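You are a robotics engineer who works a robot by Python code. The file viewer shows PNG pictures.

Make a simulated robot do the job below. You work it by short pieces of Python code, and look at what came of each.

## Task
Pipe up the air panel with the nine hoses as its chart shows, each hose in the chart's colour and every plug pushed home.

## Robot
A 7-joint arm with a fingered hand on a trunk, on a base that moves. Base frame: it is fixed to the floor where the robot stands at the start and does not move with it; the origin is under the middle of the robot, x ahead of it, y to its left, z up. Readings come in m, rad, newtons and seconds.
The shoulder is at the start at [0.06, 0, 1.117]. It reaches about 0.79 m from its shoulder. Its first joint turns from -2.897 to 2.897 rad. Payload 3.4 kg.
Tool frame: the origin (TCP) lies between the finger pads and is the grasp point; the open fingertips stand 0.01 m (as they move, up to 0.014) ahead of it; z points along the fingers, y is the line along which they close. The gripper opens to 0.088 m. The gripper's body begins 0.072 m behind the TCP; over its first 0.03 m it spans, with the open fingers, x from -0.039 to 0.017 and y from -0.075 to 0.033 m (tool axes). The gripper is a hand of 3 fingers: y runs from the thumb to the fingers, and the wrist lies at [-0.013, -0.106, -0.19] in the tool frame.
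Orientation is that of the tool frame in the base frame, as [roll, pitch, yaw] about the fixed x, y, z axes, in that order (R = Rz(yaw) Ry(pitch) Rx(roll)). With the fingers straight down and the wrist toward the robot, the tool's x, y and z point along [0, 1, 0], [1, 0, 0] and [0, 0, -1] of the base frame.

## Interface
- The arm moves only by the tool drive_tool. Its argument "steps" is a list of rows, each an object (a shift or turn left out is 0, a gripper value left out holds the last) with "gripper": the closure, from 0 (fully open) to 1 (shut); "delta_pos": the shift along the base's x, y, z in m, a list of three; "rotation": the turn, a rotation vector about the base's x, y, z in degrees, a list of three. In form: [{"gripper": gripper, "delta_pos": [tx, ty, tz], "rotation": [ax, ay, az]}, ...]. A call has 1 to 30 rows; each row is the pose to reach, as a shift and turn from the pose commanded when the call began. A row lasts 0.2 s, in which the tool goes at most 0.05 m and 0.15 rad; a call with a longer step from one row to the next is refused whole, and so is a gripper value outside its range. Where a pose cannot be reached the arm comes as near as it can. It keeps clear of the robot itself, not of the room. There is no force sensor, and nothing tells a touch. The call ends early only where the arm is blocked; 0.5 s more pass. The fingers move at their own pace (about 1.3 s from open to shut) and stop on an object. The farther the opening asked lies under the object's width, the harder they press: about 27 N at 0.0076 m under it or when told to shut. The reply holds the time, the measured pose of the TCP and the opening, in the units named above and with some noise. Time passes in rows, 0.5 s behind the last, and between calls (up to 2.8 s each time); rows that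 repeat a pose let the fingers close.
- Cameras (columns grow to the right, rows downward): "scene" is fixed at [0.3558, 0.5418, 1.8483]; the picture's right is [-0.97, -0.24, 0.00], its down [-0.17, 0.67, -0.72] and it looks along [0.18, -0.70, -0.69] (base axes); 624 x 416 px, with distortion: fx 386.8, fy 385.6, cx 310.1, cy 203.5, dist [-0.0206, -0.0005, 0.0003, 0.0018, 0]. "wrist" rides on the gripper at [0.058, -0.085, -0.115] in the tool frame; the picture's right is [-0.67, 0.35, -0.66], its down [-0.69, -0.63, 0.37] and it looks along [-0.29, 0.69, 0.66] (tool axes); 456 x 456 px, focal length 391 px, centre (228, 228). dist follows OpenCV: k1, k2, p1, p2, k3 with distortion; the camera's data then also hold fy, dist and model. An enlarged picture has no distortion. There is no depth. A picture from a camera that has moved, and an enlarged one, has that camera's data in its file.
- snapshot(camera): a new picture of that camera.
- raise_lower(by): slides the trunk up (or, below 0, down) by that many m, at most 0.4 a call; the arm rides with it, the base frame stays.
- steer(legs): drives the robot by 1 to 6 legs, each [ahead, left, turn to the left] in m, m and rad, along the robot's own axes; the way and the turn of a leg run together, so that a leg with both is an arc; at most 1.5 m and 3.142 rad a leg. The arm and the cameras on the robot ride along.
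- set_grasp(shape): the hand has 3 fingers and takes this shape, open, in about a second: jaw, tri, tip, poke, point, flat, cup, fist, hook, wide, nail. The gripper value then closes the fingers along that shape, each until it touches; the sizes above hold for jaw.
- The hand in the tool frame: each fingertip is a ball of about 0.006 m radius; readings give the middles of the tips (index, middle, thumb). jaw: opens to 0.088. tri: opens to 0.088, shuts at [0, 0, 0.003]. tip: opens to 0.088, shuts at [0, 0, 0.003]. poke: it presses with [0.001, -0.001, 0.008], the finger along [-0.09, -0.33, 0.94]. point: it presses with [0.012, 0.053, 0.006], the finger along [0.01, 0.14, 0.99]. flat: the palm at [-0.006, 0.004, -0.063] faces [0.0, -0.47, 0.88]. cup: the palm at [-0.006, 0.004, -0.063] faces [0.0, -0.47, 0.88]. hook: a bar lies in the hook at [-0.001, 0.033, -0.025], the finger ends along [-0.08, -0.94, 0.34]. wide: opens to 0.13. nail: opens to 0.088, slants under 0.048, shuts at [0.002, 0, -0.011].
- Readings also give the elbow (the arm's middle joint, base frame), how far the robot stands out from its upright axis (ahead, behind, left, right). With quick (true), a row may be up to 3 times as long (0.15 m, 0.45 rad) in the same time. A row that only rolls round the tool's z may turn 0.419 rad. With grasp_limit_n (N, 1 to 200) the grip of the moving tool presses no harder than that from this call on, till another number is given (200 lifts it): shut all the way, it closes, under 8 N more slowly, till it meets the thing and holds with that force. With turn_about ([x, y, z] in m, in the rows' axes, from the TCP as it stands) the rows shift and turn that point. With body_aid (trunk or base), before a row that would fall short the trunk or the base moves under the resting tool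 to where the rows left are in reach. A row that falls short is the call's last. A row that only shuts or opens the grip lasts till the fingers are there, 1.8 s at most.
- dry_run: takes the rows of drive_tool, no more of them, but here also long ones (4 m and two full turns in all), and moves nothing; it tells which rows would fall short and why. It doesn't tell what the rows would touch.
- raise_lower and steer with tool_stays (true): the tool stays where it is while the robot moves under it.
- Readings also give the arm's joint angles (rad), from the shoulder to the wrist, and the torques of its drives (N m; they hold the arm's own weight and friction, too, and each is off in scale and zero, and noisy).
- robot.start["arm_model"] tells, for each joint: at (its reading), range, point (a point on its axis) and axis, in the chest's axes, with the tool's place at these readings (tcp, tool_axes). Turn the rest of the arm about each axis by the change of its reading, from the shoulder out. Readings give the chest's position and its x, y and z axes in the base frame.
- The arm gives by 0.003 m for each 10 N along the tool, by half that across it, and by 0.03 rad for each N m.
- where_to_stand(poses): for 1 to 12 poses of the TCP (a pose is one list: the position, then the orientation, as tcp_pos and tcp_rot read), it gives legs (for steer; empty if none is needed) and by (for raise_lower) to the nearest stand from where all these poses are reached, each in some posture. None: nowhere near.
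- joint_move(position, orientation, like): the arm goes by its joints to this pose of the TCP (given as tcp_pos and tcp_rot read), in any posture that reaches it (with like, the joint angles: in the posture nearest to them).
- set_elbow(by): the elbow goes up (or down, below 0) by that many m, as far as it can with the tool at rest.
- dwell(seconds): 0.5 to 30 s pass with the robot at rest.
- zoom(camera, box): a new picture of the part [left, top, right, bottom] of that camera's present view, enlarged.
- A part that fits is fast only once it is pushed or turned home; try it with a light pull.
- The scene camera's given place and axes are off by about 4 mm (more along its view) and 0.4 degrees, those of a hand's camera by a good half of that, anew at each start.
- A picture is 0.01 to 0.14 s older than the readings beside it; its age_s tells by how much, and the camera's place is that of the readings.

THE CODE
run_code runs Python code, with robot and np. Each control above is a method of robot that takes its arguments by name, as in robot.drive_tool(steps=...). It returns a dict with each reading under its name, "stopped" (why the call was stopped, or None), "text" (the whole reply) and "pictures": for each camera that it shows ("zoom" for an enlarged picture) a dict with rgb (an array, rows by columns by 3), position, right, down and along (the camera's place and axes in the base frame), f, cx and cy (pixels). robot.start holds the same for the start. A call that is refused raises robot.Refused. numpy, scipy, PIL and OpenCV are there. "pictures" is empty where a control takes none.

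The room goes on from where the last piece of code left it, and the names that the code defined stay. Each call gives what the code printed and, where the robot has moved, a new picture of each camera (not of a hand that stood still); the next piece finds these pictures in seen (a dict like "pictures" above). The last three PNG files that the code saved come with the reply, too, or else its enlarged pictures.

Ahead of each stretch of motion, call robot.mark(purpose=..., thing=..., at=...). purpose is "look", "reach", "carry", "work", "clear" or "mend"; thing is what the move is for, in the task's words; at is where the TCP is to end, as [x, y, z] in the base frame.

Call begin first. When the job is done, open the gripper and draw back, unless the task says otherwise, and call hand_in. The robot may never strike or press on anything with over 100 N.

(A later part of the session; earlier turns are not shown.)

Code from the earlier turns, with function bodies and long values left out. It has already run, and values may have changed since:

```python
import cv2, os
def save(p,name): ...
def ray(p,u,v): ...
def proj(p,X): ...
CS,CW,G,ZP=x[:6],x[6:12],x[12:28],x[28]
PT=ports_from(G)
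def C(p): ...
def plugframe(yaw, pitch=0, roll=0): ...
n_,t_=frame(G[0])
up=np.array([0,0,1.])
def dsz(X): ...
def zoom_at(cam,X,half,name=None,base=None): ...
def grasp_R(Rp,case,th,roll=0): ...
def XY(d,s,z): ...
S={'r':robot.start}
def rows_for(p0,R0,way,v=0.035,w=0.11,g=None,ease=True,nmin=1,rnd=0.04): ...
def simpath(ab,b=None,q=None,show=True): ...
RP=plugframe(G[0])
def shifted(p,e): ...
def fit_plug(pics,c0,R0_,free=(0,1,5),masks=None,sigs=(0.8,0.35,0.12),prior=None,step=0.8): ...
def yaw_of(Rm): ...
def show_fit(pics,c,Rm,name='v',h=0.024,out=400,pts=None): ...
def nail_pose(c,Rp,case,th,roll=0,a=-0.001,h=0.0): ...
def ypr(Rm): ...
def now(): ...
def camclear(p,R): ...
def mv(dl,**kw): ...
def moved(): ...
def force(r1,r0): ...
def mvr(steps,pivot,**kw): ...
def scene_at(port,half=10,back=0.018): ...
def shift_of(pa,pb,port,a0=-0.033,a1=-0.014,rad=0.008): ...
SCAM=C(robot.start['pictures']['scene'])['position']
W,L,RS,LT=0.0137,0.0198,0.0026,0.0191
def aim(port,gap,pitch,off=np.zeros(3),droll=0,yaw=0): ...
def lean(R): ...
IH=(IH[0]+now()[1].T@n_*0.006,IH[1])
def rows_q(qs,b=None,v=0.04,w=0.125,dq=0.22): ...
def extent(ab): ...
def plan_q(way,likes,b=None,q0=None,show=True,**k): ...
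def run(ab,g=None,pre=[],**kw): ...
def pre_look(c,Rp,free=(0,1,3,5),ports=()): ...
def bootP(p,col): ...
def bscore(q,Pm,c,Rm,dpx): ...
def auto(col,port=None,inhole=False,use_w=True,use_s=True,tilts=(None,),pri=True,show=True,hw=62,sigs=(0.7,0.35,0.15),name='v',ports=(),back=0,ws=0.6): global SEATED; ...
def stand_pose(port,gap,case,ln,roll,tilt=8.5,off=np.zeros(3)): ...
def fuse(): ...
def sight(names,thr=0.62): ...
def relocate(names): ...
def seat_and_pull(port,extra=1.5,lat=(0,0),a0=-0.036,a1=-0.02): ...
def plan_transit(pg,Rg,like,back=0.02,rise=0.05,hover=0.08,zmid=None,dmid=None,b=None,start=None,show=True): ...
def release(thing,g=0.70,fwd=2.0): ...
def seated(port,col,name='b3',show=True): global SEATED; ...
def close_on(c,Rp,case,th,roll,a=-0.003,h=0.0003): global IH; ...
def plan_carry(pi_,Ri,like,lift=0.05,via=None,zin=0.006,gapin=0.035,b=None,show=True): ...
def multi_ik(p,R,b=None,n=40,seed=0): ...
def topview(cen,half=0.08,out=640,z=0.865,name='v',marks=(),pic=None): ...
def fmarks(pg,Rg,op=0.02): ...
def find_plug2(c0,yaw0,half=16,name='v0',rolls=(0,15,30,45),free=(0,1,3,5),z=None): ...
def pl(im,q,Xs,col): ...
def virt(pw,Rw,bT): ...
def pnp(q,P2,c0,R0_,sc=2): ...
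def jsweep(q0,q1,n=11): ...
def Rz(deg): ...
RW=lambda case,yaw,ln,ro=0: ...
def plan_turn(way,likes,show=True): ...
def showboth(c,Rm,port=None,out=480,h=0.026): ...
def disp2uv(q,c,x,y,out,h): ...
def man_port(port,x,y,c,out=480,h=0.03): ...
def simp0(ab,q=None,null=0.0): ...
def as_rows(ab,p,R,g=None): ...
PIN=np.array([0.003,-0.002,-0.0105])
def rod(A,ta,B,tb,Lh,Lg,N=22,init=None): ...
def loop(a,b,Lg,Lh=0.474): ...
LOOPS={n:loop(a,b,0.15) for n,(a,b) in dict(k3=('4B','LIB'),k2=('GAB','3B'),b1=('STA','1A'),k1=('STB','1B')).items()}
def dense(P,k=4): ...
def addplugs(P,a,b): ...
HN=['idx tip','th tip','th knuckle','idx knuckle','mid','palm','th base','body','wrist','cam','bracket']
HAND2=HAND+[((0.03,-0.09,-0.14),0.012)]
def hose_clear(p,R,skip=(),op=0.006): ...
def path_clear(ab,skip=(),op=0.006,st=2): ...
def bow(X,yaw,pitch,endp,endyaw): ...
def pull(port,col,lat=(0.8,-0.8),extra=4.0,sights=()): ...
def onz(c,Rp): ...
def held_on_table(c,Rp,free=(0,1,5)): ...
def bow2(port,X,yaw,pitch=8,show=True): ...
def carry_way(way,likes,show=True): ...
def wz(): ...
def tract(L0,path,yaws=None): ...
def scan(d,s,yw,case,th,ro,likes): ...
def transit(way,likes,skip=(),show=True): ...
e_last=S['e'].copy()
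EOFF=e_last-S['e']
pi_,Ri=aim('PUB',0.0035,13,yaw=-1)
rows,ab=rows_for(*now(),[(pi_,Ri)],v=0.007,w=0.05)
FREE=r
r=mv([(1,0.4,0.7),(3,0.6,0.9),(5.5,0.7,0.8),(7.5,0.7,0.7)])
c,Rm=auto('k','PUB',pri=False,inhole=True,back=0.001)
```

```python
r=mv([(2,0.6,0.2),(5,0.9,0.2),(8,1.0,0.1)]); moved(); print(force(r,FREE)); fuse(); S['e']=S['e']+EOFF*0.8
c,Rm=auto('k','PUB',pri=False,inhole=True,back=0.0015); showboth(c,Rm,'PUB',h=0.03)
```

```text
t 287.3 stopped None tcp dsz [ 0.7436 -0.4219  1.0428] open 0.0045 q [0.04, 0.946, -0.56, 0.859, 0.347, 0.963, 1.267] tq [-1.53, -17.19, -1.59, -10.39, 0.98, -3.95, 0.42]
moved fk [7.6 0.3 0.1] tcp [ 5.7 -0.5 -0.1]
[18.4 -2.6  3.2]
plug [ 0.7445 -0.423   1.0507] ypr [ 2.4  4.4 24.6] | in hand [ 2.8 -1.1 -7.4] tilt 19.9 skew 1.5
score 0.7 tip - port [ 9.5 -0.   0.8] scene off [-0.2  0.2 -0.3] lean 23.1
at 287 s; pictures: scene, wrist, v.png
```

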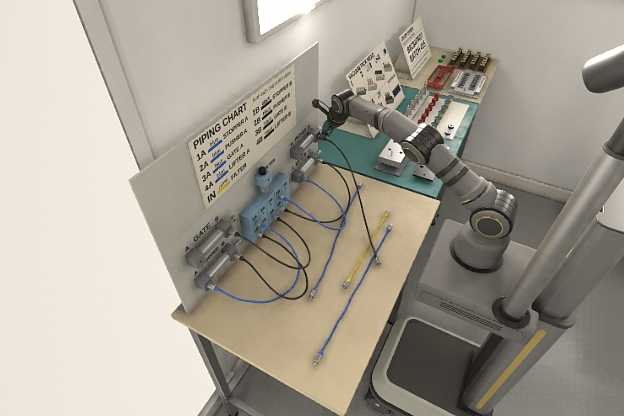

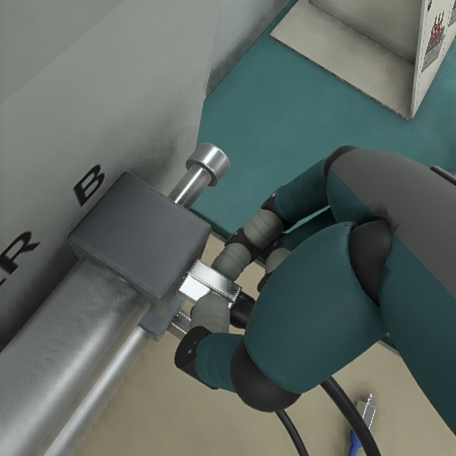

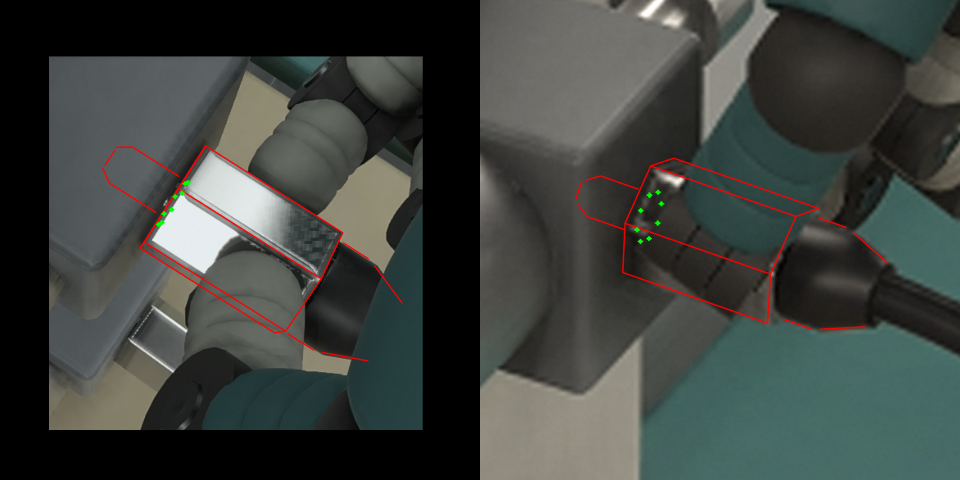

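```python
def press_pull_A(port,extra=1.5,more=5.0):
    w0=wz(); pa=scene_at(port); r=mv([(extra/2,0,0),(extra,0,-0.1)]); pb=scene_at(port); f1=force(r,FREE); sh=shift_of(pa,pb,port,-0.036,-0.02,0.006); print(f1,sh); w1=wz()
    if sh[0][0]<0.7:
        back=f1[0]*0.45+more; r=mv([(-back*0.35,0,0),(-back*0.7,-0.3,-0.4),(-back*0.92,-0.5,-0.8),(-back,-0.5,-0.8)]); pc=scene_at(port); print('pull',force(r,FREE),shift_of(pb,pc,port,-0.036,-0.02,0.006))
    save(np.hstack([cv2.resize(w,(380,380),interpolation=cv2.INTER_AREA) for w in (w0,w1,wz())]),'v1')
press_pull_A('PUB')
topview(XY(0.41,-0.15,0.865),half=0.08,name='v0');
```

```text
t 288.0 stopped None tcp dsz [ 0.7457 -0.422   1.044 ] open 0.0045 q [0.045, 0.956, -0.56, 0.838, 0.347, 0.976, 1.274] tq [-2.15, -17.65, -1.3, -10.86, 1.14, -4.33, 0.47]
[20.3 -2.3  3.5] (array([-0.02,  0.45]), np.float64(0.986))
t 289.1 stopped None tcp dsz [ 0.7426 -0.4206  1.0409] open 0.0048 q [0.017, 0.899, -0.562, 0.946, 0.342, 0.918, 1.253] tq [0.28, -14.23, -2.37, -3.17, -0.44, 1.28, -0.32]
pull [-8.4  2.2  0.9] (array([ 1.11, -3.06]), np.float64(0.93))
at 289 s; pictures: scene, wrist, v1.png, v0.png
```

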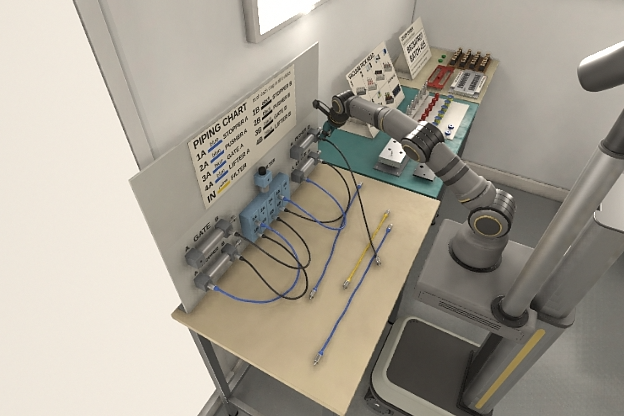

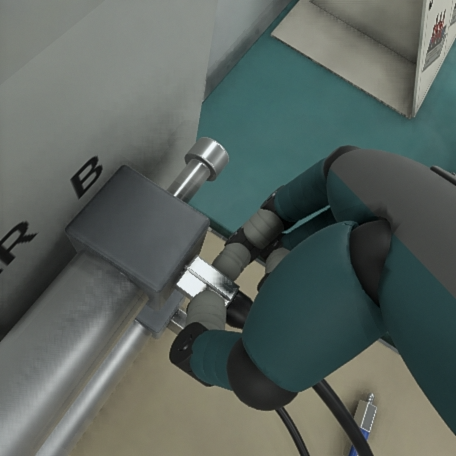

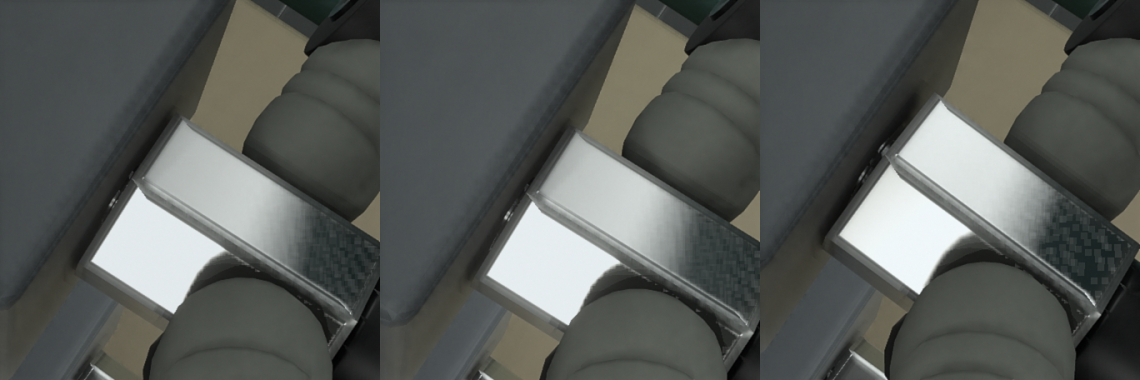

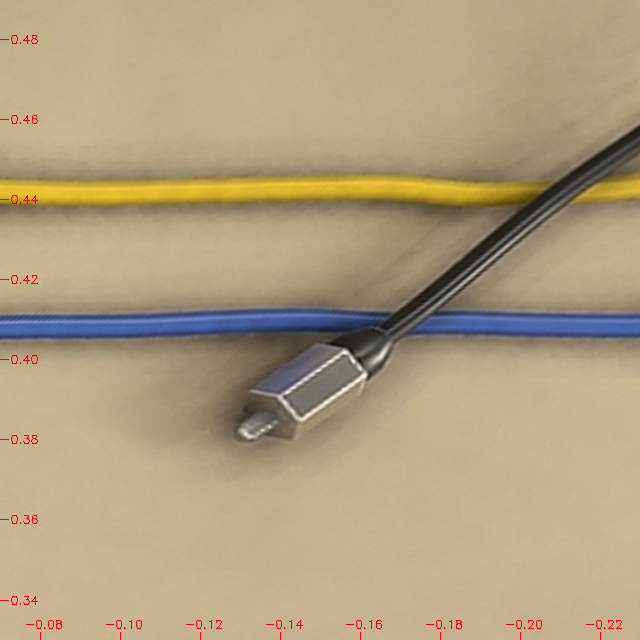

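```python
X=XY(0.394,-0.150,0.865); X=X+(SCAM-X)*0.004
cK,RK=find_plug2(X,G[0]+np.radians(122),free=(0,1,3,4,5)); print(ypr(RK)); cK,RK=onz(cK,RK); print(dsz(cK),ypr(RK))
def hang(port,endp,endyaw):
    t0=np.array([-np.cos(0.06),0,-np.sin(0.06)]); tb=-np.array([np.cos(np.radians(endyaw)),np.sin(np.radians(endyaw)),0]); A=dsz(PT[port])+t0*0.0325; B=np.array([*endp,0.868])+tb*0.022
    a1=np.radians(endyaw)%(2*np.pi); return dense(np.vstack([dsz(PT[port]),rod(A,t0,B,tb,0.474,0.15,init=np.concatenate([np.linspace(np.pi,a1,22),-0.6*np.sin(np.linspace(0.2,np.pi,22))]))]))
LOOPS['k4']=hang('PUB',dsz(cK)[:2],122); print(np.round(LOOPS['k4'][::12],3).tolist())
pg,Rg=nail_pose(cK,plugframe(yaw_of(RK)),'B',12,roll=-11,a=-0.002,h=0.011)
p,R=now()
way=[(p-n_*0.025-R[:,2]*0.055,R),(XY(0.645,-0.36,1.10),RW('A',80,6,5)),(XY(0.555,-0.22,1.06),RW('B',-8,6,-5))]
likes=[None,[0.3,0.5,0.0,1.5,0,0.5,0.2],[0.5,0.4,0.6,1.7,0,0.8,-1.6]]
ab=transit(way,likes); q1=simp0(ab)
ab2=rows_for(*ab[-1],[(pg+up*0.08,Rg),(pg,Rg)],v=0.04,w=0.14)[1]; simp0(ab2,q1); path_clear(ab2)
print(robot.dry_run(steps=as_rows((ab+ab2)[1::2],p,R))['text'])
```

```text
0 0.46 [ 0.3919 -0.142   0.8685] [128.4   1.8 -10.7]
15 0.45 [ 0.3919 -0.1415  0.8689] [128.7   2.2  -8.8]
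30 0.45 [ 0.3919 -0.1416  0.8689] [128.7   2.2  51.2]
45 0.45 [ 0.3919 -0.1414  0.8693] [128.6   1.1  49.3]
[128.4   1.8 -10.7]
[ 0.3918 -0.1415  0.8692] [128.4  -0.  -10.7]
[[0.754, -0.422, 1.051], [0.68, -0.417, 1.038], [0.628, -0.398, 1.006], [0.585, -0.37, 0.967], [0.545, -0.335, 0.93], [0.505, -0.294, 0.9], [0.466, -0.247, 0.88], [0.427, -0.196, 0.87]]
25 rows; postures [[-0.0, 0.68, -0.59, 1.16, 0.31, 0.91, 1.16], [0.44, 0.38, 0.14, 1.47, 0.16, 0.76, -0.19], [0.75, 0.35, 0.68, 1.72, 0.39, 1.07, -1.76]]
 front [0.745 0.701 0.696 0.696 0.695 0.692 0.683 0.667 0.649 0.631 0.611 0.59  0.583] 
 low [1.053 1.081 1.077 1.08  1.086 1.095 1.095 1.082 1.073 1.066 1.062 1.061 1.061]
[[0.73, -0.426, 1.056], [0.682, -0.424, 1.081], [0.666, -0.4, 1.081], [0.653, -0.377, 1.09], [0.639, -0.351, 1.094], [0.614, -0.316, 1.077], [0.591, -0.281, 1.066], [0.57, -0.247, 1.061], [0.555, -0.22, 1.06]]
sim end [ 0.37  0.29  0.23  1.72  0.56  1.12 -1.87] err 0.0001 elbow [ 0.242 -0.269  1.358] min|J6| 0.78 margin [2.49 1.22 1.98 0.84 2.3  0.89 1.13]
[(0.017, 'idx tip', 'k4'), (0.042, 'idx tip', 'k4'), (0.033, 'idx tip', 'k4'), (0.034, 'idx tip', 'k4'), (0.047, 'idx tip', 'k4'), (0.065, 'idx tip', 'k4'), (0.083, 'idx tip', 'k4'), (0.099, 'idx tip', 'k4'), (0.114, 'th tip', 'k4'), (0.121, 'th knuckle', 'k4'), (0.128, 'th knuckle', 'k4'), (0.137, 'th knuckle', 'k4'), (0.139, 'idx tip', 'b3')]
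sim end [ 0.37  0.29  0.23  1.72  0.56  1.12 -1.87] err 0.0001 elbow [ 0.242 -0.269  1.358] min|J6| 0.78 margin [2.49 1.22 1.98 0.84 2.3  0.89 1.13]
sim end [ 0.61  0.94  1.09  2.1  -0.77  1.26 -2.91] err 0.0 elbow [ 0.337 -0.34   1.257] min|J6| 1.14 margin [2.07 1.12 1.23 0.45 2.09 0.57 0.09]
[(0.138, 'idx tip', 'b3'), (0.137, 'idx tip', 'b3'), (0.137, 'idx tip', 'b3'), (0.135, 'th tip', 'b3'), (0.123, 'th knuckle', 'b3'), (0.115, 'th knuckle', 'b3'), (0.111, 'idx tip', 'k4'), (0.098, 'idx tip', 'k4'), (0.087, 'idx tip', 'k4'), (0.052, 'idx tip', 'k4'), (0.017, 'idx tip', 'k4')]
every row is in reach
fingertips at the last pose, as now bent (base frame): [[0.332, -0.242, 0.878], [0.334, -0.24, 0.92], [0.351, -0.235, 0.884]]
at 289 s; pictures: scene, wrist, v0.png
```

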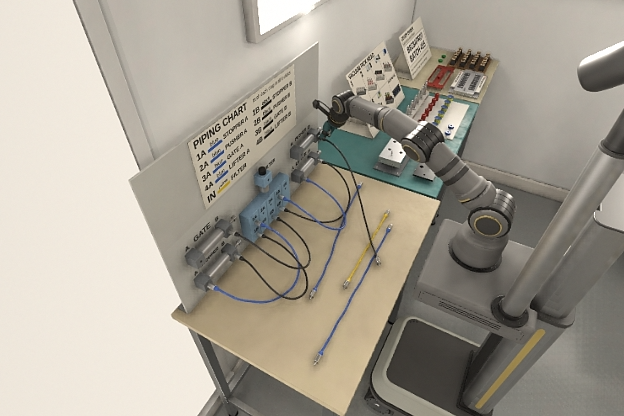

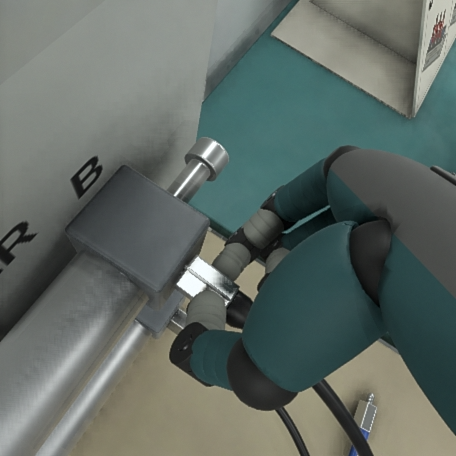

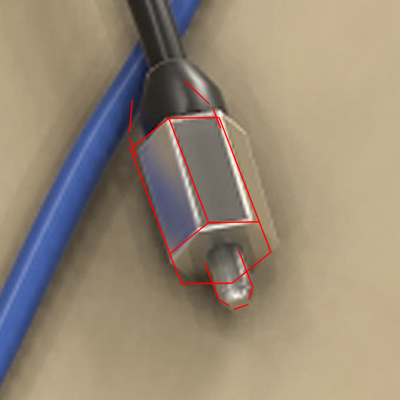

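```python
def find_plug3(c0,yaws,rolls=(0,12,24,36,48),half=16,name='v0'):
    ps=zoom_at('scene',c0,half); q=C(ps); res=[]
    for yw in yaws:
        for ro in rolls:
            for dx in (-0.0015,0.0015):
                Rp=plugframe(G[0]+np.radians(yw),0,np.radians(ro)); cc,_=onz(c0,Rp); cc=cc+plugframe(G[0]+np.radians(yw))[:,1]*dx
                res.append(fit_plug([q],cc,Rp,free=(0,1,3,5),sigs=(0.6,0.3,0.15)))
    res.sort(key=lambda o:-o[2]); print([(round(o[2],2),np.round(ypr(o[1])).tolist()) for o in res[:6]])
    c,Rp,sc=res[0]; show_fit([q],c,Rp,h=0.03,out=400,name=name); c,Rp=onz(c,Rp); print(dsz(c),ypr(Rp)); return c,Rp
cK,RK=find_plug3(cK+XY(-0.001,0,0),(121,126))
```

```text
[(np.float64(0.48), [124.0, -0.0, 8.0]), (np.float64(0.46), [128.0, 2.0, 49.0]), (np.float64(0.46), [129.0, 1.0, -11.0]), (np.float64(0.46), [129.0, 2.0, -10.0]), (np.float64(0.45), [129.0, 0.0, -11.0]), (np.float64(0.45), [129.0, -1.0, -11.0])]
[ 0.3912 -0.1428  0.869 ] [124.5  -0.    8.3]
at 289 s; pictures: v0.png
```

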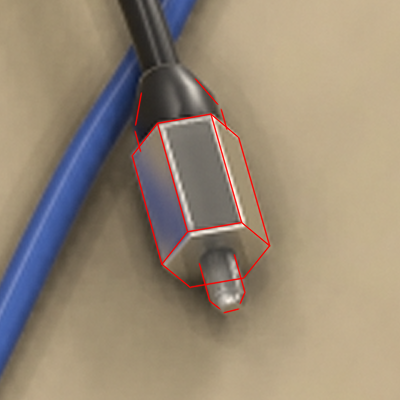

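```python
release('black hose, plug in PUSHER B',fwd=3.0,g=0.73)
p,R=now(); way[0]=(p-n_*0.025-R[:,2]*0.055,R); ab=transit(way,likes,show=False); print(round(np.linalg.norm(as_rows(ab,p,R)[-1]['rotation'])))
pg,Rg=nail_pose(cK,plugframe(yaw_of(RK)),'B',12,roll=-12,a=-0.002,h=0.011)
robot.mark(purpose='reach',thing='black hose, plug for 2B',at=[float(a) for a in pg])
r=run(ab); fuse()
seated('PUB','k')
X=cK; cK,RK=find_plug3(cK,(124.5,),rolls=(8,))
pg,Rg=nail_pose(cK,plugframe(yaw_of(RK)),'B',12,roll=-12,a=-0.002,h=0.011)
ab=rows_for(*now(),[(pg+up*0.08,Rg),(pg,Rg)],v=0.04,w=0.14)[1]; simp0(ab)
if np.linalg.norm(cK-X)<0.004:
    r=run(ab); fuse(); c2,R2=pre_look(cK,RK,free=(0,1,5))
```

```text
t 290.1 stopped None tcp dsz [ 0.7404 -0.4215  1.0431] open 0.0217 q [0.023, 0.906, -0.56, 0.93, 0.344, 0.929, 1.255] tq [-0.17, -13.72, -2.09, -4.71, -0.08, -0.33, -0.01]
174
t 295.6 stopped None tcp dsz [ 0.5551 -0.2208  1.0603] open 0.0241 q [0.389, 0.297, 0.255, 1.712, 0.545, 1.112, -1.859] tq [-0.25, -8.41, 0.77, -5.08, 0.33, 0.15, -0.01]
  err mm [-0.7  0.8  1.1] [ 0.1 -0.7  0.2] deg [-0.1 -0.1 -0.1]
PUB depth 8.3 yaw,pitch [-4.   3.9] score 0.58
[(np.float64(0.46), [124.0, -0.0, 9.0]), (np.float64(0.46), [124.0, -0.0, 8.0])]
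[ 0.3912 -0.1427  0.8691] [124.1  -0.    8.7]
sim end [ 0.62  0.89  1.05  2.12 -0.71  1.19 -2.9 ] err 0.0 elbow [ 0.331 -0.337  1.269] min|J6| 1.13 margin [2.05 1.17 1.25 0.43 2.15 0.63 0.1 ]
t 300.4 stopped None tcp dsz [ 0.3905 -0.143   0.8668] open 0.0241 q [0.635, 0.923, 1.068, 2.117, -0.745, 1.203, -2.878] tq [0.33, -8.47, 3.77, -1.69, 0.14, 0.2, -0.02]
  err mm [-1.4 -3.1 -4.1] [-0.8 -2.3 -3.4] deg [-0.2 -0.  -0.2]
plug [ 0.3902 -0.1426  0.8691] [ 1.917 -0.001  0.151] 0.33 tips mm [[-3.6, 20.6, 1.1], [-4.0, -13.9, 13.3]]
at 300 s; pictures: scene, wrist, b3.png, v0.png, v.png
```

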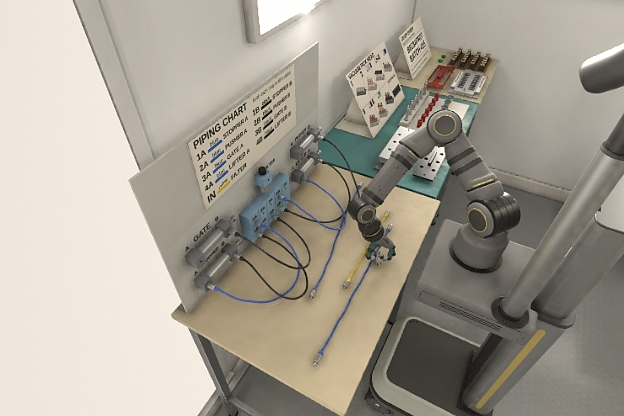

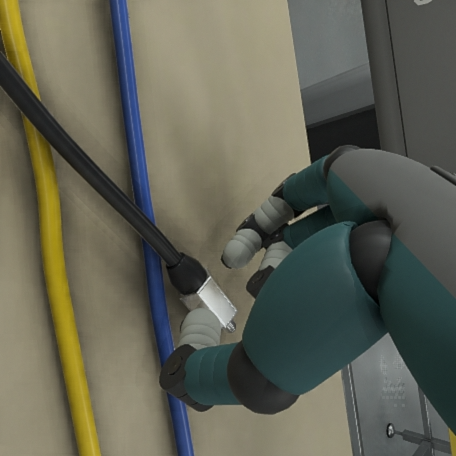

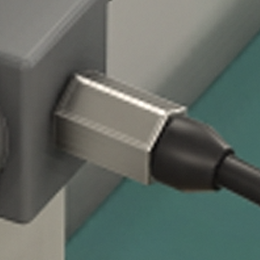

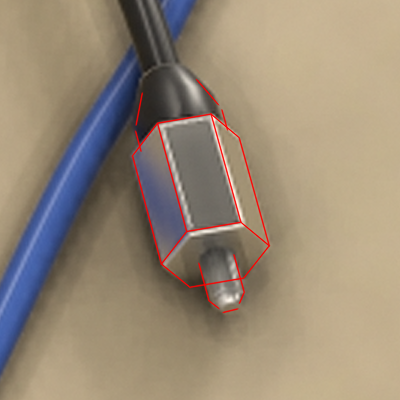

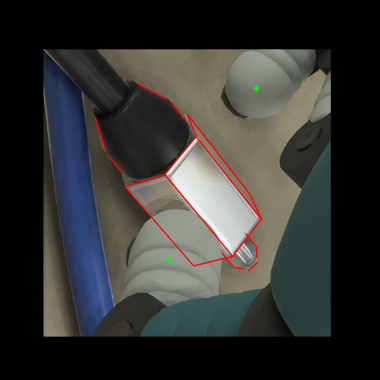

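```python
r=close_on(c2,R2,'B',12,-12,a=-0.0033,h=-0.0008)
c,Rm=held_on_table(c2,R2)
c,Rm=auto('k',pri=True,use_s=True,name='v1')
```

```text
t 302.8 stopped None tcp dsz [ 0.3917 -0.1392  0.8612] open 0.0099 q [0.609, 0.942, 1.051, 2.105, -0.759, 1.194, -2.873] tq [-0.15, -8.27, 3.91, -2.02, 0.14, 0.28, 0.0]
[[0.0031, 0.0098, -0.0115], [-0.0071, -0.0026, -0.0455], [0.0029, -0.0136, -0.0119]] err [1.  2.2 1.1] [0.6 2.4 2.8]
plug [ 0.3926 -0.1409  0.8691] ypr [122.   -0.3   8.6] | in hand [-0.  -1.5 -8.8] tilt 12.6 skew -2.4
0.32 [[-4.1, 11.3, -0.4], [-3.0, -11.4, 4.9]] [0.8687 0.874 ]
plug [ 0.3929 -0.1412  0.8697] ypr [123.4  -3.4  10.4] | in hand [ 0.2 -1.8 -9.4] tilt 15.4 skew -0.4
at 303 s; pictures: scene, wrist, v.png, v1.png
```

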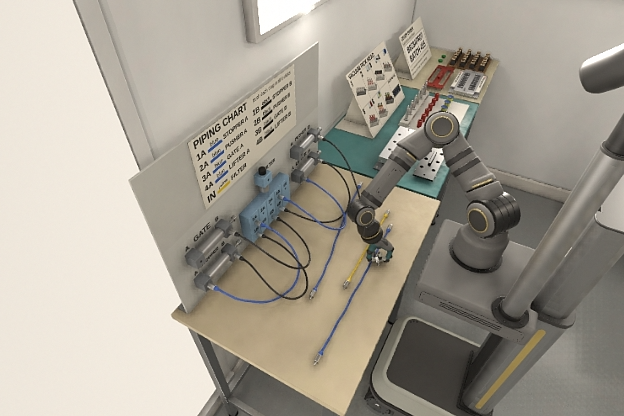

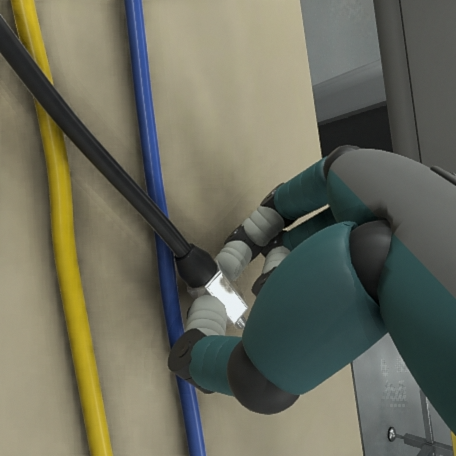

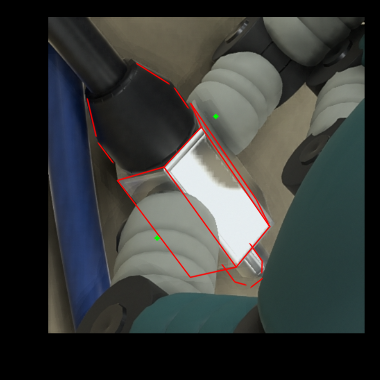

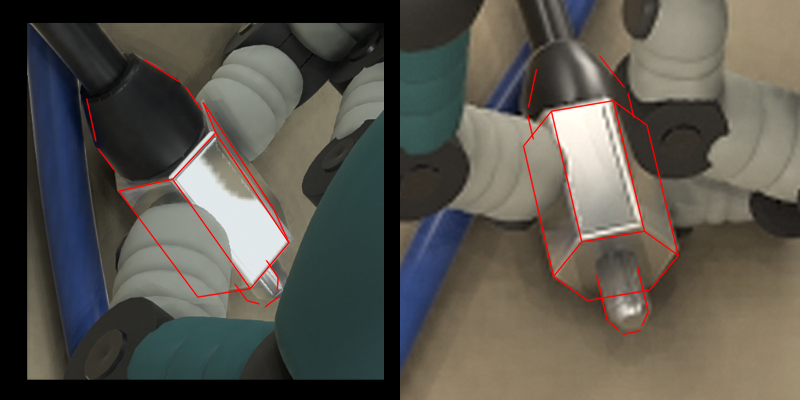

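```python
p,R=now(); q=C(zoom_at('scene',p+R@np.array([0,-0.002,-0.02]),26)); im=np.ascontiguousarray(np.asarray(q['rgb']).astype(np.uint8)); im=cv2.resize(im,None,fx=1.7,fy=1.7,interpolation=cv2.INTER_CUBIC)
for (a,r_),nm in zip(HAND2[:7],HN):
    X=p+R@np.array(a); uv=(proj(q,X)+0.5)*1.7; cv2.circle(im,tuple(int(x) for x in uv),int(r_*q['f']/np.linalg.norm(X-q['position'])*1.7),(255,0,0),1,cv2.LINE_AA)
save(im,'v')
q=C(shifted(S['w'],S['e'])); im=cv2.resize(np.ascontiguousarray(np.asarray(q['rgb']).astype(np.uint8)),None,fx=1.7,fy=1.7,interpolation=cv2.INTER_CUBIC)
for (a,r_),nm in zip(HAND2[:7],HN):
    X=p+R@np.array(a); uv=(proj(q,X)+0.5)*1.7; cv2.circle(im,tuple(int(x) for x in uv),int(r_*q['f']/((X-q['position'])@q['along'])*1.7),(255,0,0),1,cv2.LINE_AA)
save(im[250:775,200:600],'v1')
```

```text
at 303 s; pictures: v.png, v1.png
```

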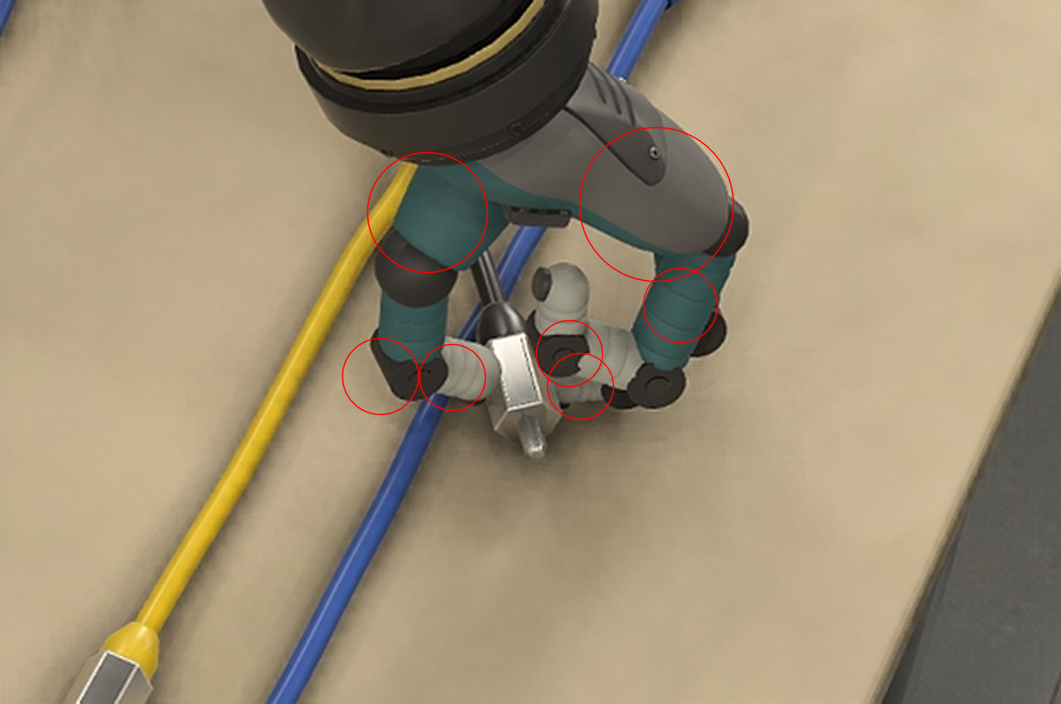

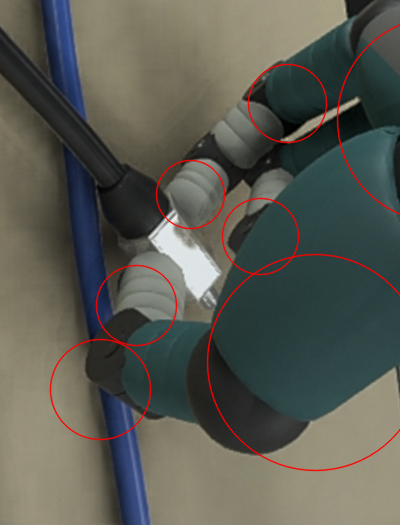

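```python
qs=C(zoom_at('scene',p+R@np.array([0,-0.002,-0.02]),26)); qw=C(shifted(S['w'],S['e']))
def tri2(uw,us):
    A=np.zeros((3,3)); b=np.zeros(3)
    for q_,uv in ((qw,uw),(qs,(np.array(us)+0.5)/1.7-0.5)):
        d=ray(q_,*uv); d=d[1] if isinstance(d,tuple) else d; d=d/np.linalg.norm(d); M=np.eye(3)-np.outer(d,d); A+=M; b+=M@q_['position']
    X=np.linalg.solve(A,b); return R.T@(X-p)*1000,np.round(proj(qw,X)-uw,1)
def atx(us,x):
    d=ray(qs,*((np.array(us)+0.5)/1.7-0.5)); d=d[1] if isinstance(d,tuple) else d; o=R.T@(qs['position']-p); d=R.T@d; return (o+d*(x-o[0])/d[0])*1000
for nm,uw,us in (('idx PIP',(276,203),(703,330)),('idx DIP',(246,240),(618,390)),('idx MCP',(345,165),(722,226)),('th IP',(195,358),(410,372)),('th MCP',(265,378),(416,268))): print(nm,*tri2(np.array(uw,float),us))
print('mid PIP',atx((657,385),-0.016),'mid DIP',atx((565,355),-0.013))
save(np.zeros((8,8,3),np.uint8),'b3')
```

```text
idx PIP [  3.4224  39.8732 -27.5532] [ 0.4 -0.6]
idx DIP [  0.8915  24.302  -12.3958] [-3.   4.1]
idx MCP [  3.7782  36.1751 -60.0774] [-3.   4.7]
th IP [ -0.5141 -29.5911 -14.1375] [-0.7  0.8]
th MCP [ -3.1468 -38.2532 -46.1333] [ 1.  -1.3]
mid PIP [-16.      22.5393 -26.5366] mid DIP [-13.      -0.5049 -31.448 ]
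at 303 s; pictures: b3.png
```

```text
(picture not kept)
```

```python
CH={'idx':[((3,9,-10.5),5.5),((2,24,-12.5),6),((3.4,40,-27.5),6.8),((3.8,36,-60),7.3)],
    'mid':[((-7,-2,-48),5.5),((-9,-1,-30),6),((-11,24,-27),6.8),((-12.5,36,-60),7.3)],
    'th':[((2.5,-13,-11.5),6),((0,-29.6,-14),7.8),((-3,-38,-46),9),((-3,-33,-75),12)],
    'palmA':[((4,32,-66),10),((2,-25,-95),15)],'palmB':[((-13,32,-66),10),((-14,-25,-95),15)],
    'cam':[((61,-92,-122),16),((10,-85,-150),8)]}
HS=[]
for nm,ch in CH.items():
    for i in range(len(ch)-1):
        for f in np.linspace(0,1,7): HS.append((np.array(ch[i][0])*(1-f)+np.array(ch[i+1][0])*f,ch[i][1]*(1-f)+ch[i+1][1]*f,nm+str(i)))
HP=np.array([h[0] for h in HS])/1000; HR=np.array([h[1] for h in HS])/1000; HL=[h[2] for h in HS]
def plug_spheres(port):
    x=np.array([2,5,8,11,14,17,20,23,26,29,32])/1000; r=np.array([7.4]*7+[6.5,6.2,5,4])/1000
    return dsz(PT[port])+np.outer(x,[-1,0,-0.05]),r
def clear2(p,R,ports,skip=()):
    X=np.array([dsz(a) for a in p+HP@R.T]); o={}
    for k in ports:
        P,r=plug_spheres(k); Dm=np.linalg.norm(X[:,None]-P[None],axis=2)-HR[:,None]-r[None]; i=np.unravel_index(Dm.argmin(),Dm.shape)[0]; o[k]=(round(Dm.min()*1000,1),HL[i])
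    b=(9,'')
    for n,P in LOOPS.items():
        if n in skip: continue
        P=P[P[:,0]<0.72]; Dm=np.linalg.norm(X[:,None]-P[None],axis=2)-HR[:,None]-0.003
        if Dm.min()<b[0]: b=(Dm.min(),HL[np.unravel_index(Dm.argmin(),Dm.shape)[0]]+':'+n)
    o['hose']=(round(b[0]*1000,1),b[1]); m=X[:,2]<1.022; o['face']=round(((0.754-X[m,0]-HR[m]).min())*1000,1); return o
def state(port,depth,pitch,case,ln,ro,back=0.0035,above=0.002):
    R=grasp_R(RP,case,ln,ro); a=RP@plugframe(0,np.radians(pitch))[:,0]
    pin=PT[port]+n_*depth-a*(LT+back)+up*above; return pin-R@np.array([0.003,-0.002,-0.011]),R
for depth,pitch,bk in ((0.003,18,0.0035),(0.003,8,0.0035),(0.009,2,0.002)):
    print('depth',depth,'pitch',pitch)
    for ln in (16,24,32,40):
        for ro in (0,6,12,18):
            o=clear2(*state('2B',depth,pitch,'B',ln,ro,back=bk),('1A','1B','3B'),skip=('k4',)); print('  ',ln,ro,{k:(float(v[0]),v[1]) if isinstance(v,tuple) else float(v) for k,v in o.items()})
```

```text
depth 0.003 pitch 18
   16 0 {'1A': (-7.3, 'palmB0'), '1B': (-3.7, 'idx1'), '3B': (0.3, 'th1'), 'hose': (-2.4, 'palmA0:b1'), 'face': 2.9}
   16 6 {'1A': (-3.1, 'mid2'), '1B': (0.0, 'idx1'), '3B': (-1.5, 'th1'), 'hose': (2.4, 'idx2:b1'), 'face': 2.9}
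   16 12 {'1A': (2.9, 'mid2'), '1B': (3.3, 'idx1'), '3B': (-3.7, 'th1'), 'hose': (6.9, 'idx2:b1'), 'face': 2.9}
   16 18 {'1A': (6.9, 'idx2'), '1B': (6.3, 'idx1'), '3B': (-6.8, 'th1'), 'hose': (9.4, 'th1:k2'), 'face': 2.9}
   24 0 {'1A': (-6.2, 'palmB0'), '1B': (-3.7, 'idx1'), '3B': (0.4, 'th1'), 'hose': (-2.2, 'palmA0:b1'), 'face': 5.6}
   24 6 {'1A': (-2.4, 'mid2'), '1B': (-0.2, 'idx1'), '3B': (-1.6, 'th1'), 'hose': (2.2, 'idx2:b1'), 'face': 5.6}
   24 12 {'1A': (3.3, 'mid2'), '1B': (3.1, 'idx1'), '3B': (-3.8, 'th1'), 'hose': (6.0, 'idx2:b1'), 'face': 5.6}
   24 18 {'1A': (8.6, 'idx2'), '1B': (6.1, 'idx1'), '3B': (-6.6, 'th1'), 'hose': (6.5, 'th1:k2'), 'face': 5.6}
   32 0 {'1A': (-3.8, 'palmB0'), '1B': (-3.6, 'idx1'), '3B': (0.3, 'th1'), 'hose': (-2.3, 'palmB0:b1'), 'face': 8.5}
   32 6 {'1A': (-0.8, 'mid2'), '1B': (-0.3, 'idx1'), '3B': (-1.5, 'th1'), 'hose': (2.5, 'palmA0:b1'), 'face': 8.5}
   32 12 {'1A': (4.4, 'mid2'), '1B': (2.8, 'idx1'), '3B': (-3.6, 'th1'), 'hose': (6.1, 'idx2:b1'), 'face': 8.5}
   32 18 {'1A': (10.4, 'mid2'), '1B': (5.9, 'idx1'), '3B': (-5.8, 'th1'), 'hose': (3.5, 'th1:k2'), 'face': 8.5}
   40 0 {'1A': (0.1, 'palmB0'), '1B': (-4.4, 'idx1'), '3B': (0.3, 'th1'), 'hose': (-2.8, 'palmB0:b1'), 'face': 10.6}
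   40 6 {'1A': (2.0, 'mid2'), '1B': (-0.5, 'idx1'), '3B': (-1.3, 'th1'), 'hose': (1.2, 'cam0:b3'), 'face': 10.6}
   40 12 {'1A': (6.5, 'mid2'), '1B': (2.5, 'idx1'), '3B': (-3.1, 'th1'), 'hose': (-1.8, 'cam0:b3'), 'face': 10.6}
   40 18 {'1A': (11.5, 'mid2'), '1B': (5.6, 'idx1'), '3B': (-5.7, 'th1'), 'hose': (-1.5, 'cam0:b3'), 'face': 10.6}
depth 0.003 pitch 8
   16 0 {'1A': (-8.6, 'mid2'), '1B': (-0.6, 'idx1'), '3B': (1.5, 'th0'), 'hose': (-2.5, 'palmA0:b1'), 'face': 3.8}
   16 6 {'1A': (-2.8, 'mid2'), '1B': (2.7, 'idx1'), '3B': (-0.1, 'th1'), 'hose': (1.5, 'idx2:b1'), 'face': 3.8}
   16 12 {'1A': (2.6, 'idx2'), '1B': (5.7, 'idx1'), '3B': (-2.1, 'th1'), 'hose': (5.7, 'idx2:b1'), 'face': 3.8}
   16 18 {'1A': (5.3, 'idx2'), '1B': (8.4, 'idx1'), '3B': (-4.3, 'th1'), 'hose': (9.4, 'idx2:b1'), 'face': 3.8}
   24 0 {'1A': (-7.5, 'mid2'), '1B': (-0.6, 'idx1'), '3B': (1.6, 'th0'), 'hose': (-2.9, 'palmA0:b1'), 'face': 6.5}
   24 6 {'1A': (-1.8, 'mid2'), '1B': (2.5, 'idx1'), '3B': (-0.1, 'th1'), 'hose': (1.0, 'idx2:b1'), 'face': 6.5}
   24 12 {'1A': (3.9, 'mid2'), '1B': (5.5, 'idx1'), '3B': (-2.1, 'th1'), 'hose': (4.6, 'idx2:b1'), 'face': 6.5}
   24 18 {'1A': (6.9, 'idx2'), '1B': (8.3, 'idx1'), '3B': (-4.2, 'th1'), 'hose': (8.0, 'th1:k2'), 'face': 6.5}
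   32 0 {'1A': (-5.3, 'mid2'), '1B': (-0.7, 'idx1'), '3B': (1.6, 'th0'), 'hose': (-2.5, 'palmA0:b1'), 'face': 9.4}
   32 6 {'1A': (-0.5, 'mid2'), '1B': (2.3, 'idx1'), '3B': (-0.1, 'th1'), 'hose': (1.3, 'idx2:b1'), 'face': 9.4}
   32 12 {'1A': (5.0, 'mid2'), '1B': (5.3, 'idx1'), '3B': (-1.9, 'th1'), 'hose': (4.8, 'idx2:b1'), 'face': 9.4}
   32 18 {'1A': (9.1, 'idx2'), '1B': (8.2, 'idx1'), '3B': (-3.8, 'th1'), 'hose': (5.7, 'th1:k2'), 'face': 9.4}
   40 0 {'1A': (-1.3, 'mid2'), '1B': (-1.1, 'idx1'), '3B': (1.7, 'th0'), 'hose': (-3.6, 'mid2:b1'), 'face': 11.4}
   40 6 {'1A': (1.8, 'mid2'), '1B': (2.1, 'idx1'), '3B': (-0.1, 'th1'), 'hose': (0.9, 'mid2:b1'), 'face': 11.4}
   40 12 {'1A': (6.8, 'mid2'), '1B': (5.1, 'idx1'), '3B': (-1.5, 'th1'), 'hose': (0.1, 'cam0:b3'), 'face': 11.4}
   40 18 {'1A': (11.5, 'idx2'), '1B': (8.0, 'idx1'), '3B': (-3.6, 'th1'), 'hose': (-1.2, 'cam0:b3'), 'face': 11.4}
depth 0.009 pitch 2
   16 0 {'1A': (-8.6, 'mid2'), '1B': (0.8, 'idx1'), '3B': (2.1, 'th0'), 'hose': (1.6, 'palmA0:b1'), 'face': -3.5}
   16 6 {'1A': (-2.9, 'idx2'), '1B': (4.1, 'idx1'), '3B': (0.7, 'th1'), 'hose': (5.8, 'idx2:b1'), 'face': -3.5}
   16 12 {'1A': (0.1, 'idx2'), '1B': (7.0, 'idx1'), '3B': (-1.0, 'th1'), 'hose': (9.5, 'idx2:b1'), 'face': -3.5}
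   16 18 {'1A': (2.9, 'idx2'), '1B': (9.4, 'idx0'), '3B': (-3.4, 'th1'), 'hose': (12.9, 'idx2:b1'), 'face': -3.5}
   24 0 {'1A': (-8.6, 'mid2'), '1B': (0.6, 'idx1'), '3B': (2.1, 'th0'), 'hose': (-2.6, 'palmA0:b1'), 'face': -0.8}
   24 6 {'1A': (-2.2, 'mid2'), '1B': (3.9, 'idx1'), '3B': (0.8, 'th1'), 'hose': (1.6, 'idx2:b1'), 'face': -0.8}
   24 12 {'1A': (1.5, 'idx2'), '1B': (6.9, 'idx1'), '3B': (-0.9, 'th1'), 'hose': (6.0, 'idx2:b1'), 'face': -0.8}
   24 18 {'1A': (4.1, 'idx2'), '1B': (9.5, 'idx0'), '3B': (-3.4, 'th1'), 'hose': (9.8, 'idx2:b1'), 'face': -0.8}
   32 0 {'1A': (-7.6, 'mid2'), '1B': (0.1, 'idx1'), '3B': (2.2, 'th0'), 'hose': (-2.8, 'palmA0:b1'), 'face': 2.1}
   32 6 {'1A': (-1.8, 'mid2'), '1B': (3.5, 'idx1'), '3B': (0.8, 'th1'), 'hose': (0.7, 'idx2:b1'), 'face': 2.1}
   32 12 {'1A': (3.7, 'mid2'), '1B': (6.6, 'idx1'), '3B': (-1.0, 'th1'), 'hose': (4.3, 'idx2:b1'), 'face': 2.1}
   32 18 {'1A': (5.2, 'idx2'), '1B': (9.4, 'idx1'), '3B': (-3.3, 'th1'), 'hose': (6.1, 'cam0:b3'), 'face': 2.1}
   40 0 {'1A': (-5.5, 'mid2'), '1B': (-0.6, 'idx1'), '3B': (2.2, 'th0'), 'hose': (-1.8, 'palmB0:b1'), 'face': 4.2}
   40 6 {'1A': (-0.9, 'mid2'), '1B': (2.9, 'idx1'), '3B': (0.7, 'th1'), 'hose': (1.7, 'palmA0:b1'), 'face': 4.2}
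   40 12 {'1A': (4.4, 'mid2'), '1B': (6.3, 'idx1'), '3B': (-1.3, 'th1'), 'hose': (-0.6, 'cam0:b3'), 'face': 4.2}
   40 18 {'1A': (7.3, 'idx2'), '1B': (9.2, 'idx1'), '3B': (-3.5, 'th1'), 'hose': (-1.0, 'cam0:b3'), 'face': 4.2}
at 303 s; pictures: none, as the robot has not moved
```

```python
def pclear(ab,ports,skip=(),st=1):
    for p_,R_ in ab[::st]:
        o=clear2(p_,R_,ports,skip); k=min((k for k in o if k not in('face','hose')),key=lambda k:o[k][0]); print(np.round(dsz(p_+R_@IH[0]),3),k,float(o[k][0]),o[k][1],'| hose',float(o['hose'][0]),o['hose'][1])
pi_,Ri=stand_pose('2B',0.018,'B',19,9,tilt=6); p,R=now()
way=[(p+up*0.055+n_*0.005,R),(XY(0.50,-0.12,0.975),RW('B',75,24,-6)),(XY(0.62,-0.075,0.975),RW('B',22,26,4)),(pi_-n_*0.025+up*0.012,RW('B',2,22,9)),(pi_,Ri)]
likes=[None,[0.6,0.8,1.0,1.8,-0.3,1.1,-2.6],[0.4,0.9,0.8,1.4,0,0.8,-2.0],[0.2,1.1,0.7,1.1,0,0.8,-1.7],None]
ab=carry_way(way,likes); pclear(ab[8:],('1A','1B','3B','4A'),skip=('k4',)); print(robot.dry_run(steps=as_rows(ab,p,R))['text'])
for a in ab[4::4]: bow2('PUB',dsz(a[0]+a[1]@IH[0]),np.degrees(yaw_of(a[1]@IH[1])-G[0]))
```

```text
21 rows; postures [[0.71, 0.84, 1.21, 2.1, -0.64, 1.32, -2.92], [0.72, 0.86, 1.08, 1.69, -0.15, 1.31, -2.68], [0.6, 0.94, 0.97, 1.53, 0.13, 0.8, -2.13], [0.41, 1.15, 0.88, 1.24, 0.1, 0.63, -1.86], [0.29, 1.25, 0.82, 0.98, 0.08, 0.75, -1.8]]
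 front [0.514 0.528 0.559 0.588 0.611 0.621 0.629 0.637 0.652 0.694 0.727] 
 low [0.874 0.921 0.935 0.954 0.971 0.972 0.973 0.974 0.966 0.934 0.914]
23 [[0.393, -0.141, 0.872], [0.395, -0.141, 0.885], [0.411, -0.137, 0.931], [0.438, -0.13, 0.946], [0.468, -0.125, 0.964], [0.502, -0.121, 0.981], [0.532, -0.105, 0.982], [0.563, -0.092, 0.981], [0.594, -0.083, 0.982], [0.632, -0.075, 0.977], [0.683, -0.061, 0.947], [0.717, -0.058, 0.927]]
sim end [-0.04  1.09  0.1   1.    0.94  0.89 -2.15] err 0.0 elbow [ 0.386 -0.224  1.207] min|J6| 0.83 margin [2.15 0.97 1.37 0.45 1.89 0.7  0.12]
[ 0.468 -0.125  0.964] 4A 192.2 cam0 | hose 91.0 th0:b3
[ 0.485 -0.124  0.974] 4A 192.8 cam0 | hose 84.8 th0:b3
[ 0.502 -0.121  0.981] 4A 182.7 th1 | hose 78.4 th0:b3
[ 0.517 -0.113  0.982] 4A 169.4 th1 | hose 71.3 th0:b3
[ 0.532 -0.105  0.982] 4A 156.8 th1 | hose 63.7 th0:b3
[ 0.548 -0.098  0.981] 4A 144.6 th1 | hose 57.1 th0:b3
[ 0.563 -0.092  0.981] 4A 132.5 th0 | hose 51.3 th0:b3
[ 0.578 -0.087  0.982] 4A 120.8 th0 | hose 45.8 th0:b3
[ 0.594 -0.083  0.982] 4A 109.3 th0 | hose 41.8 th0:b3
[ 0.61  -0.08   0.982] 4A 97.4 th0 | hose 37.7 th0:b3
[ 0.632 -0.075  0.977] 4A 82.0 th1 | hose 33.1 th0:b3
[ 0.658 -0.068  0.964] 3B 57.6 th0 | hose 22.6 idx1:b1
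[ 0.683 -0.061  0.947] 3B 31.9 th0 | hose 1.0 idx1:b1
[ 0.708 -0.058  0.933] 3B 10.8 th0 | hose 1.4 idx2:b1
[ 0.717 -0.058  0.927] 3B 4.1 th1 | hose 2.6 idx2:b1
every row is in reach
fingertips at the last pose, as now bent (base frame): [[0.679, -0.226, 0.931], [0.673, -0.242, 0.965], [0.674, -0.247, 0.929]]
[ 0.411 -0.137  0.931] 115 apex [ 0.421 -0.156  0.928]
[ 0.468 -0.125  0.964] 88 apex [ 0.467 -0.168  0.957]
[ 0.532 -0.105  0.982] 60 apex [ 0.492 -0.224  0.954]
[ 0.594 -0.083  0.982] 32 apex [ 0.52  -0.204  0.958]
[ 0.683 -0.061  0.947] 3 apex [ 0.586 -0.178  0.943]
at 303 s; pictures: scene, wrist
```

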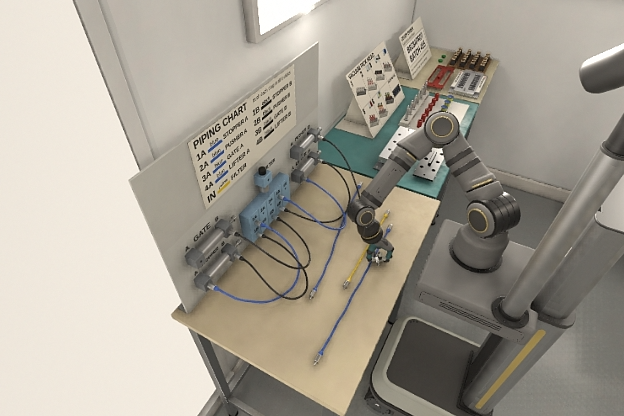

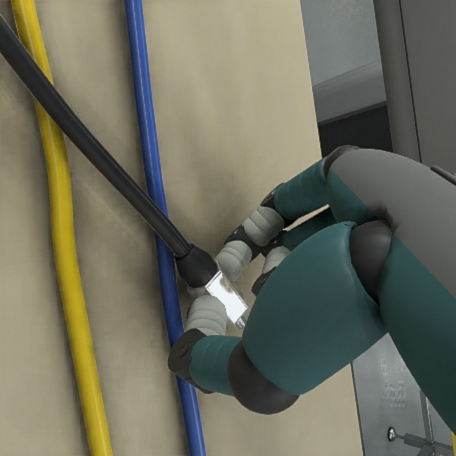

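```python
way[3]=(pi_-n_*0.025+up*0.012-t_*0.005,way[3][1]); ab=carry_way(way,likes,show=False)
robot.mark(purpose='carry',thing='black hose, plug for 2B',at=[float(a) for a in pi_])
r=run(ab,g=1.0,grasp_limit_n=27); print(r['fingertips'])
relocate(['2A','3A'])
c,Rm=auto('k','2B',tilts=((8,0,0),(0,0,0),(16,0,0),(5,5,15))); showboth(c,Rm,'2B')
```

```text
t 307.9 stopped None tcp dsz [ 0.7193 -0.0551  0.9181] open 0.0053 q [0.321, 1.29, 0.906, 0.983, -0.044, 0.75, -1.742] tq [-0.44, -13.66, 4.12, -3.31, 0.34, -0.2, 0.04]
  err mm [-0.2  0.5 -0.1] [-1.  -0.4 -0.5] deg [-0.1 -0.1  0.2]
[[0.003, 0.0091, -0.0093], [-0.0074, -0.0018, -0.0492], [0.0028, -0.0121, -0.0113]]
2A 0.4 [-0.2 -0.1] | 
stand shift [-0.3 -0.4 -0.2] [-0.6 -0.4 -0.3  0.   0.   0.   0.6  0.5  0.3]
0.57 [-1.3  4.8 21.2]; 0.57 [-2.   5.1 21.7]; 0.57 [-2.5  5.4 22. ]; 0.57 [-2.4  5.4 21.9]; plug [ 0.716  -0.0572  0.9268] ypr [-1.3  4.8 21.2] | in hand [ 0.7 -1.3 -9.5] tilt 14.1 skew -0.8
score 0.57 tip - port [-18.8   0.9  -3. ] scene off [-0.1  0.1 -0.1] lean 19.1
at 308 s; pictures: scene, wrist, v.png
```

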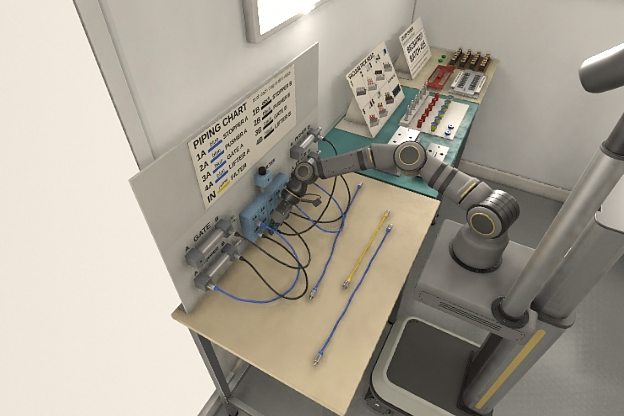

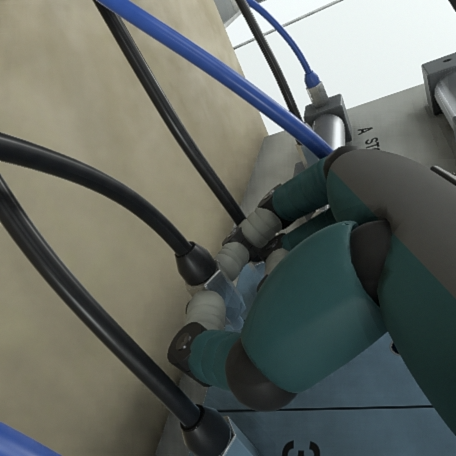

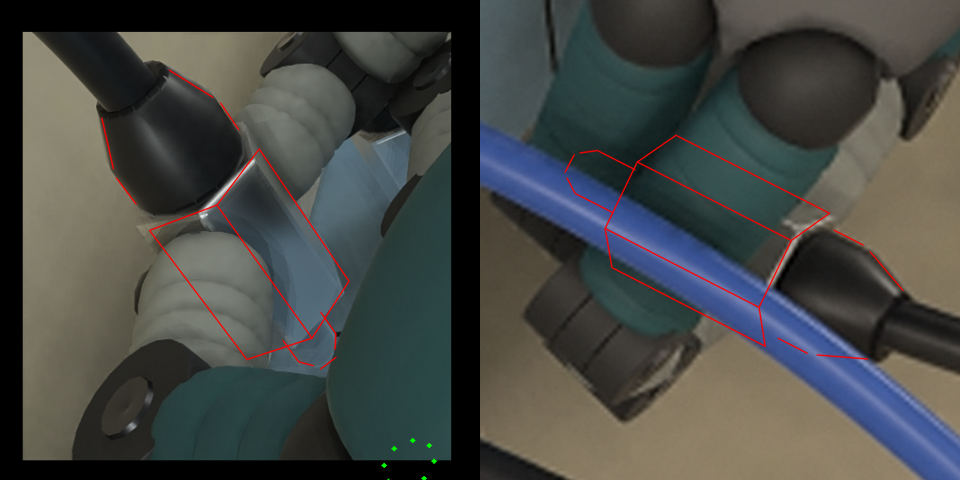

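```python
c,Rm=auto('k','2B',tilts=((14,0,12),(14,2,20),(10,2,14),(18,0,14)),sigs=(0.35,0.2,0.12)); showboth(c,Rm,'2B',out=600,h=0.024)
```

```text
0.59 [ 6.6  0.2 25. ]; 0.59 [ 6.6 -0.1 28.9]; 0.59 [ 6.7  0.2 24.9]; 0.59 [ 6.7 -0.1 28.9]; plug [ 0.7171 -0.0574  0.9268] ypr [ 6.6  0.2 25. ] | in hand [-0.4 -1.4 -9.2] tilt 19.9 skew 6.4
score 0.59 tip - port [-17.7   3.3  -4.5] scene off [ 0.1 -0.   0. ] lean 19.1
at 311 s; pictures: v.png
```

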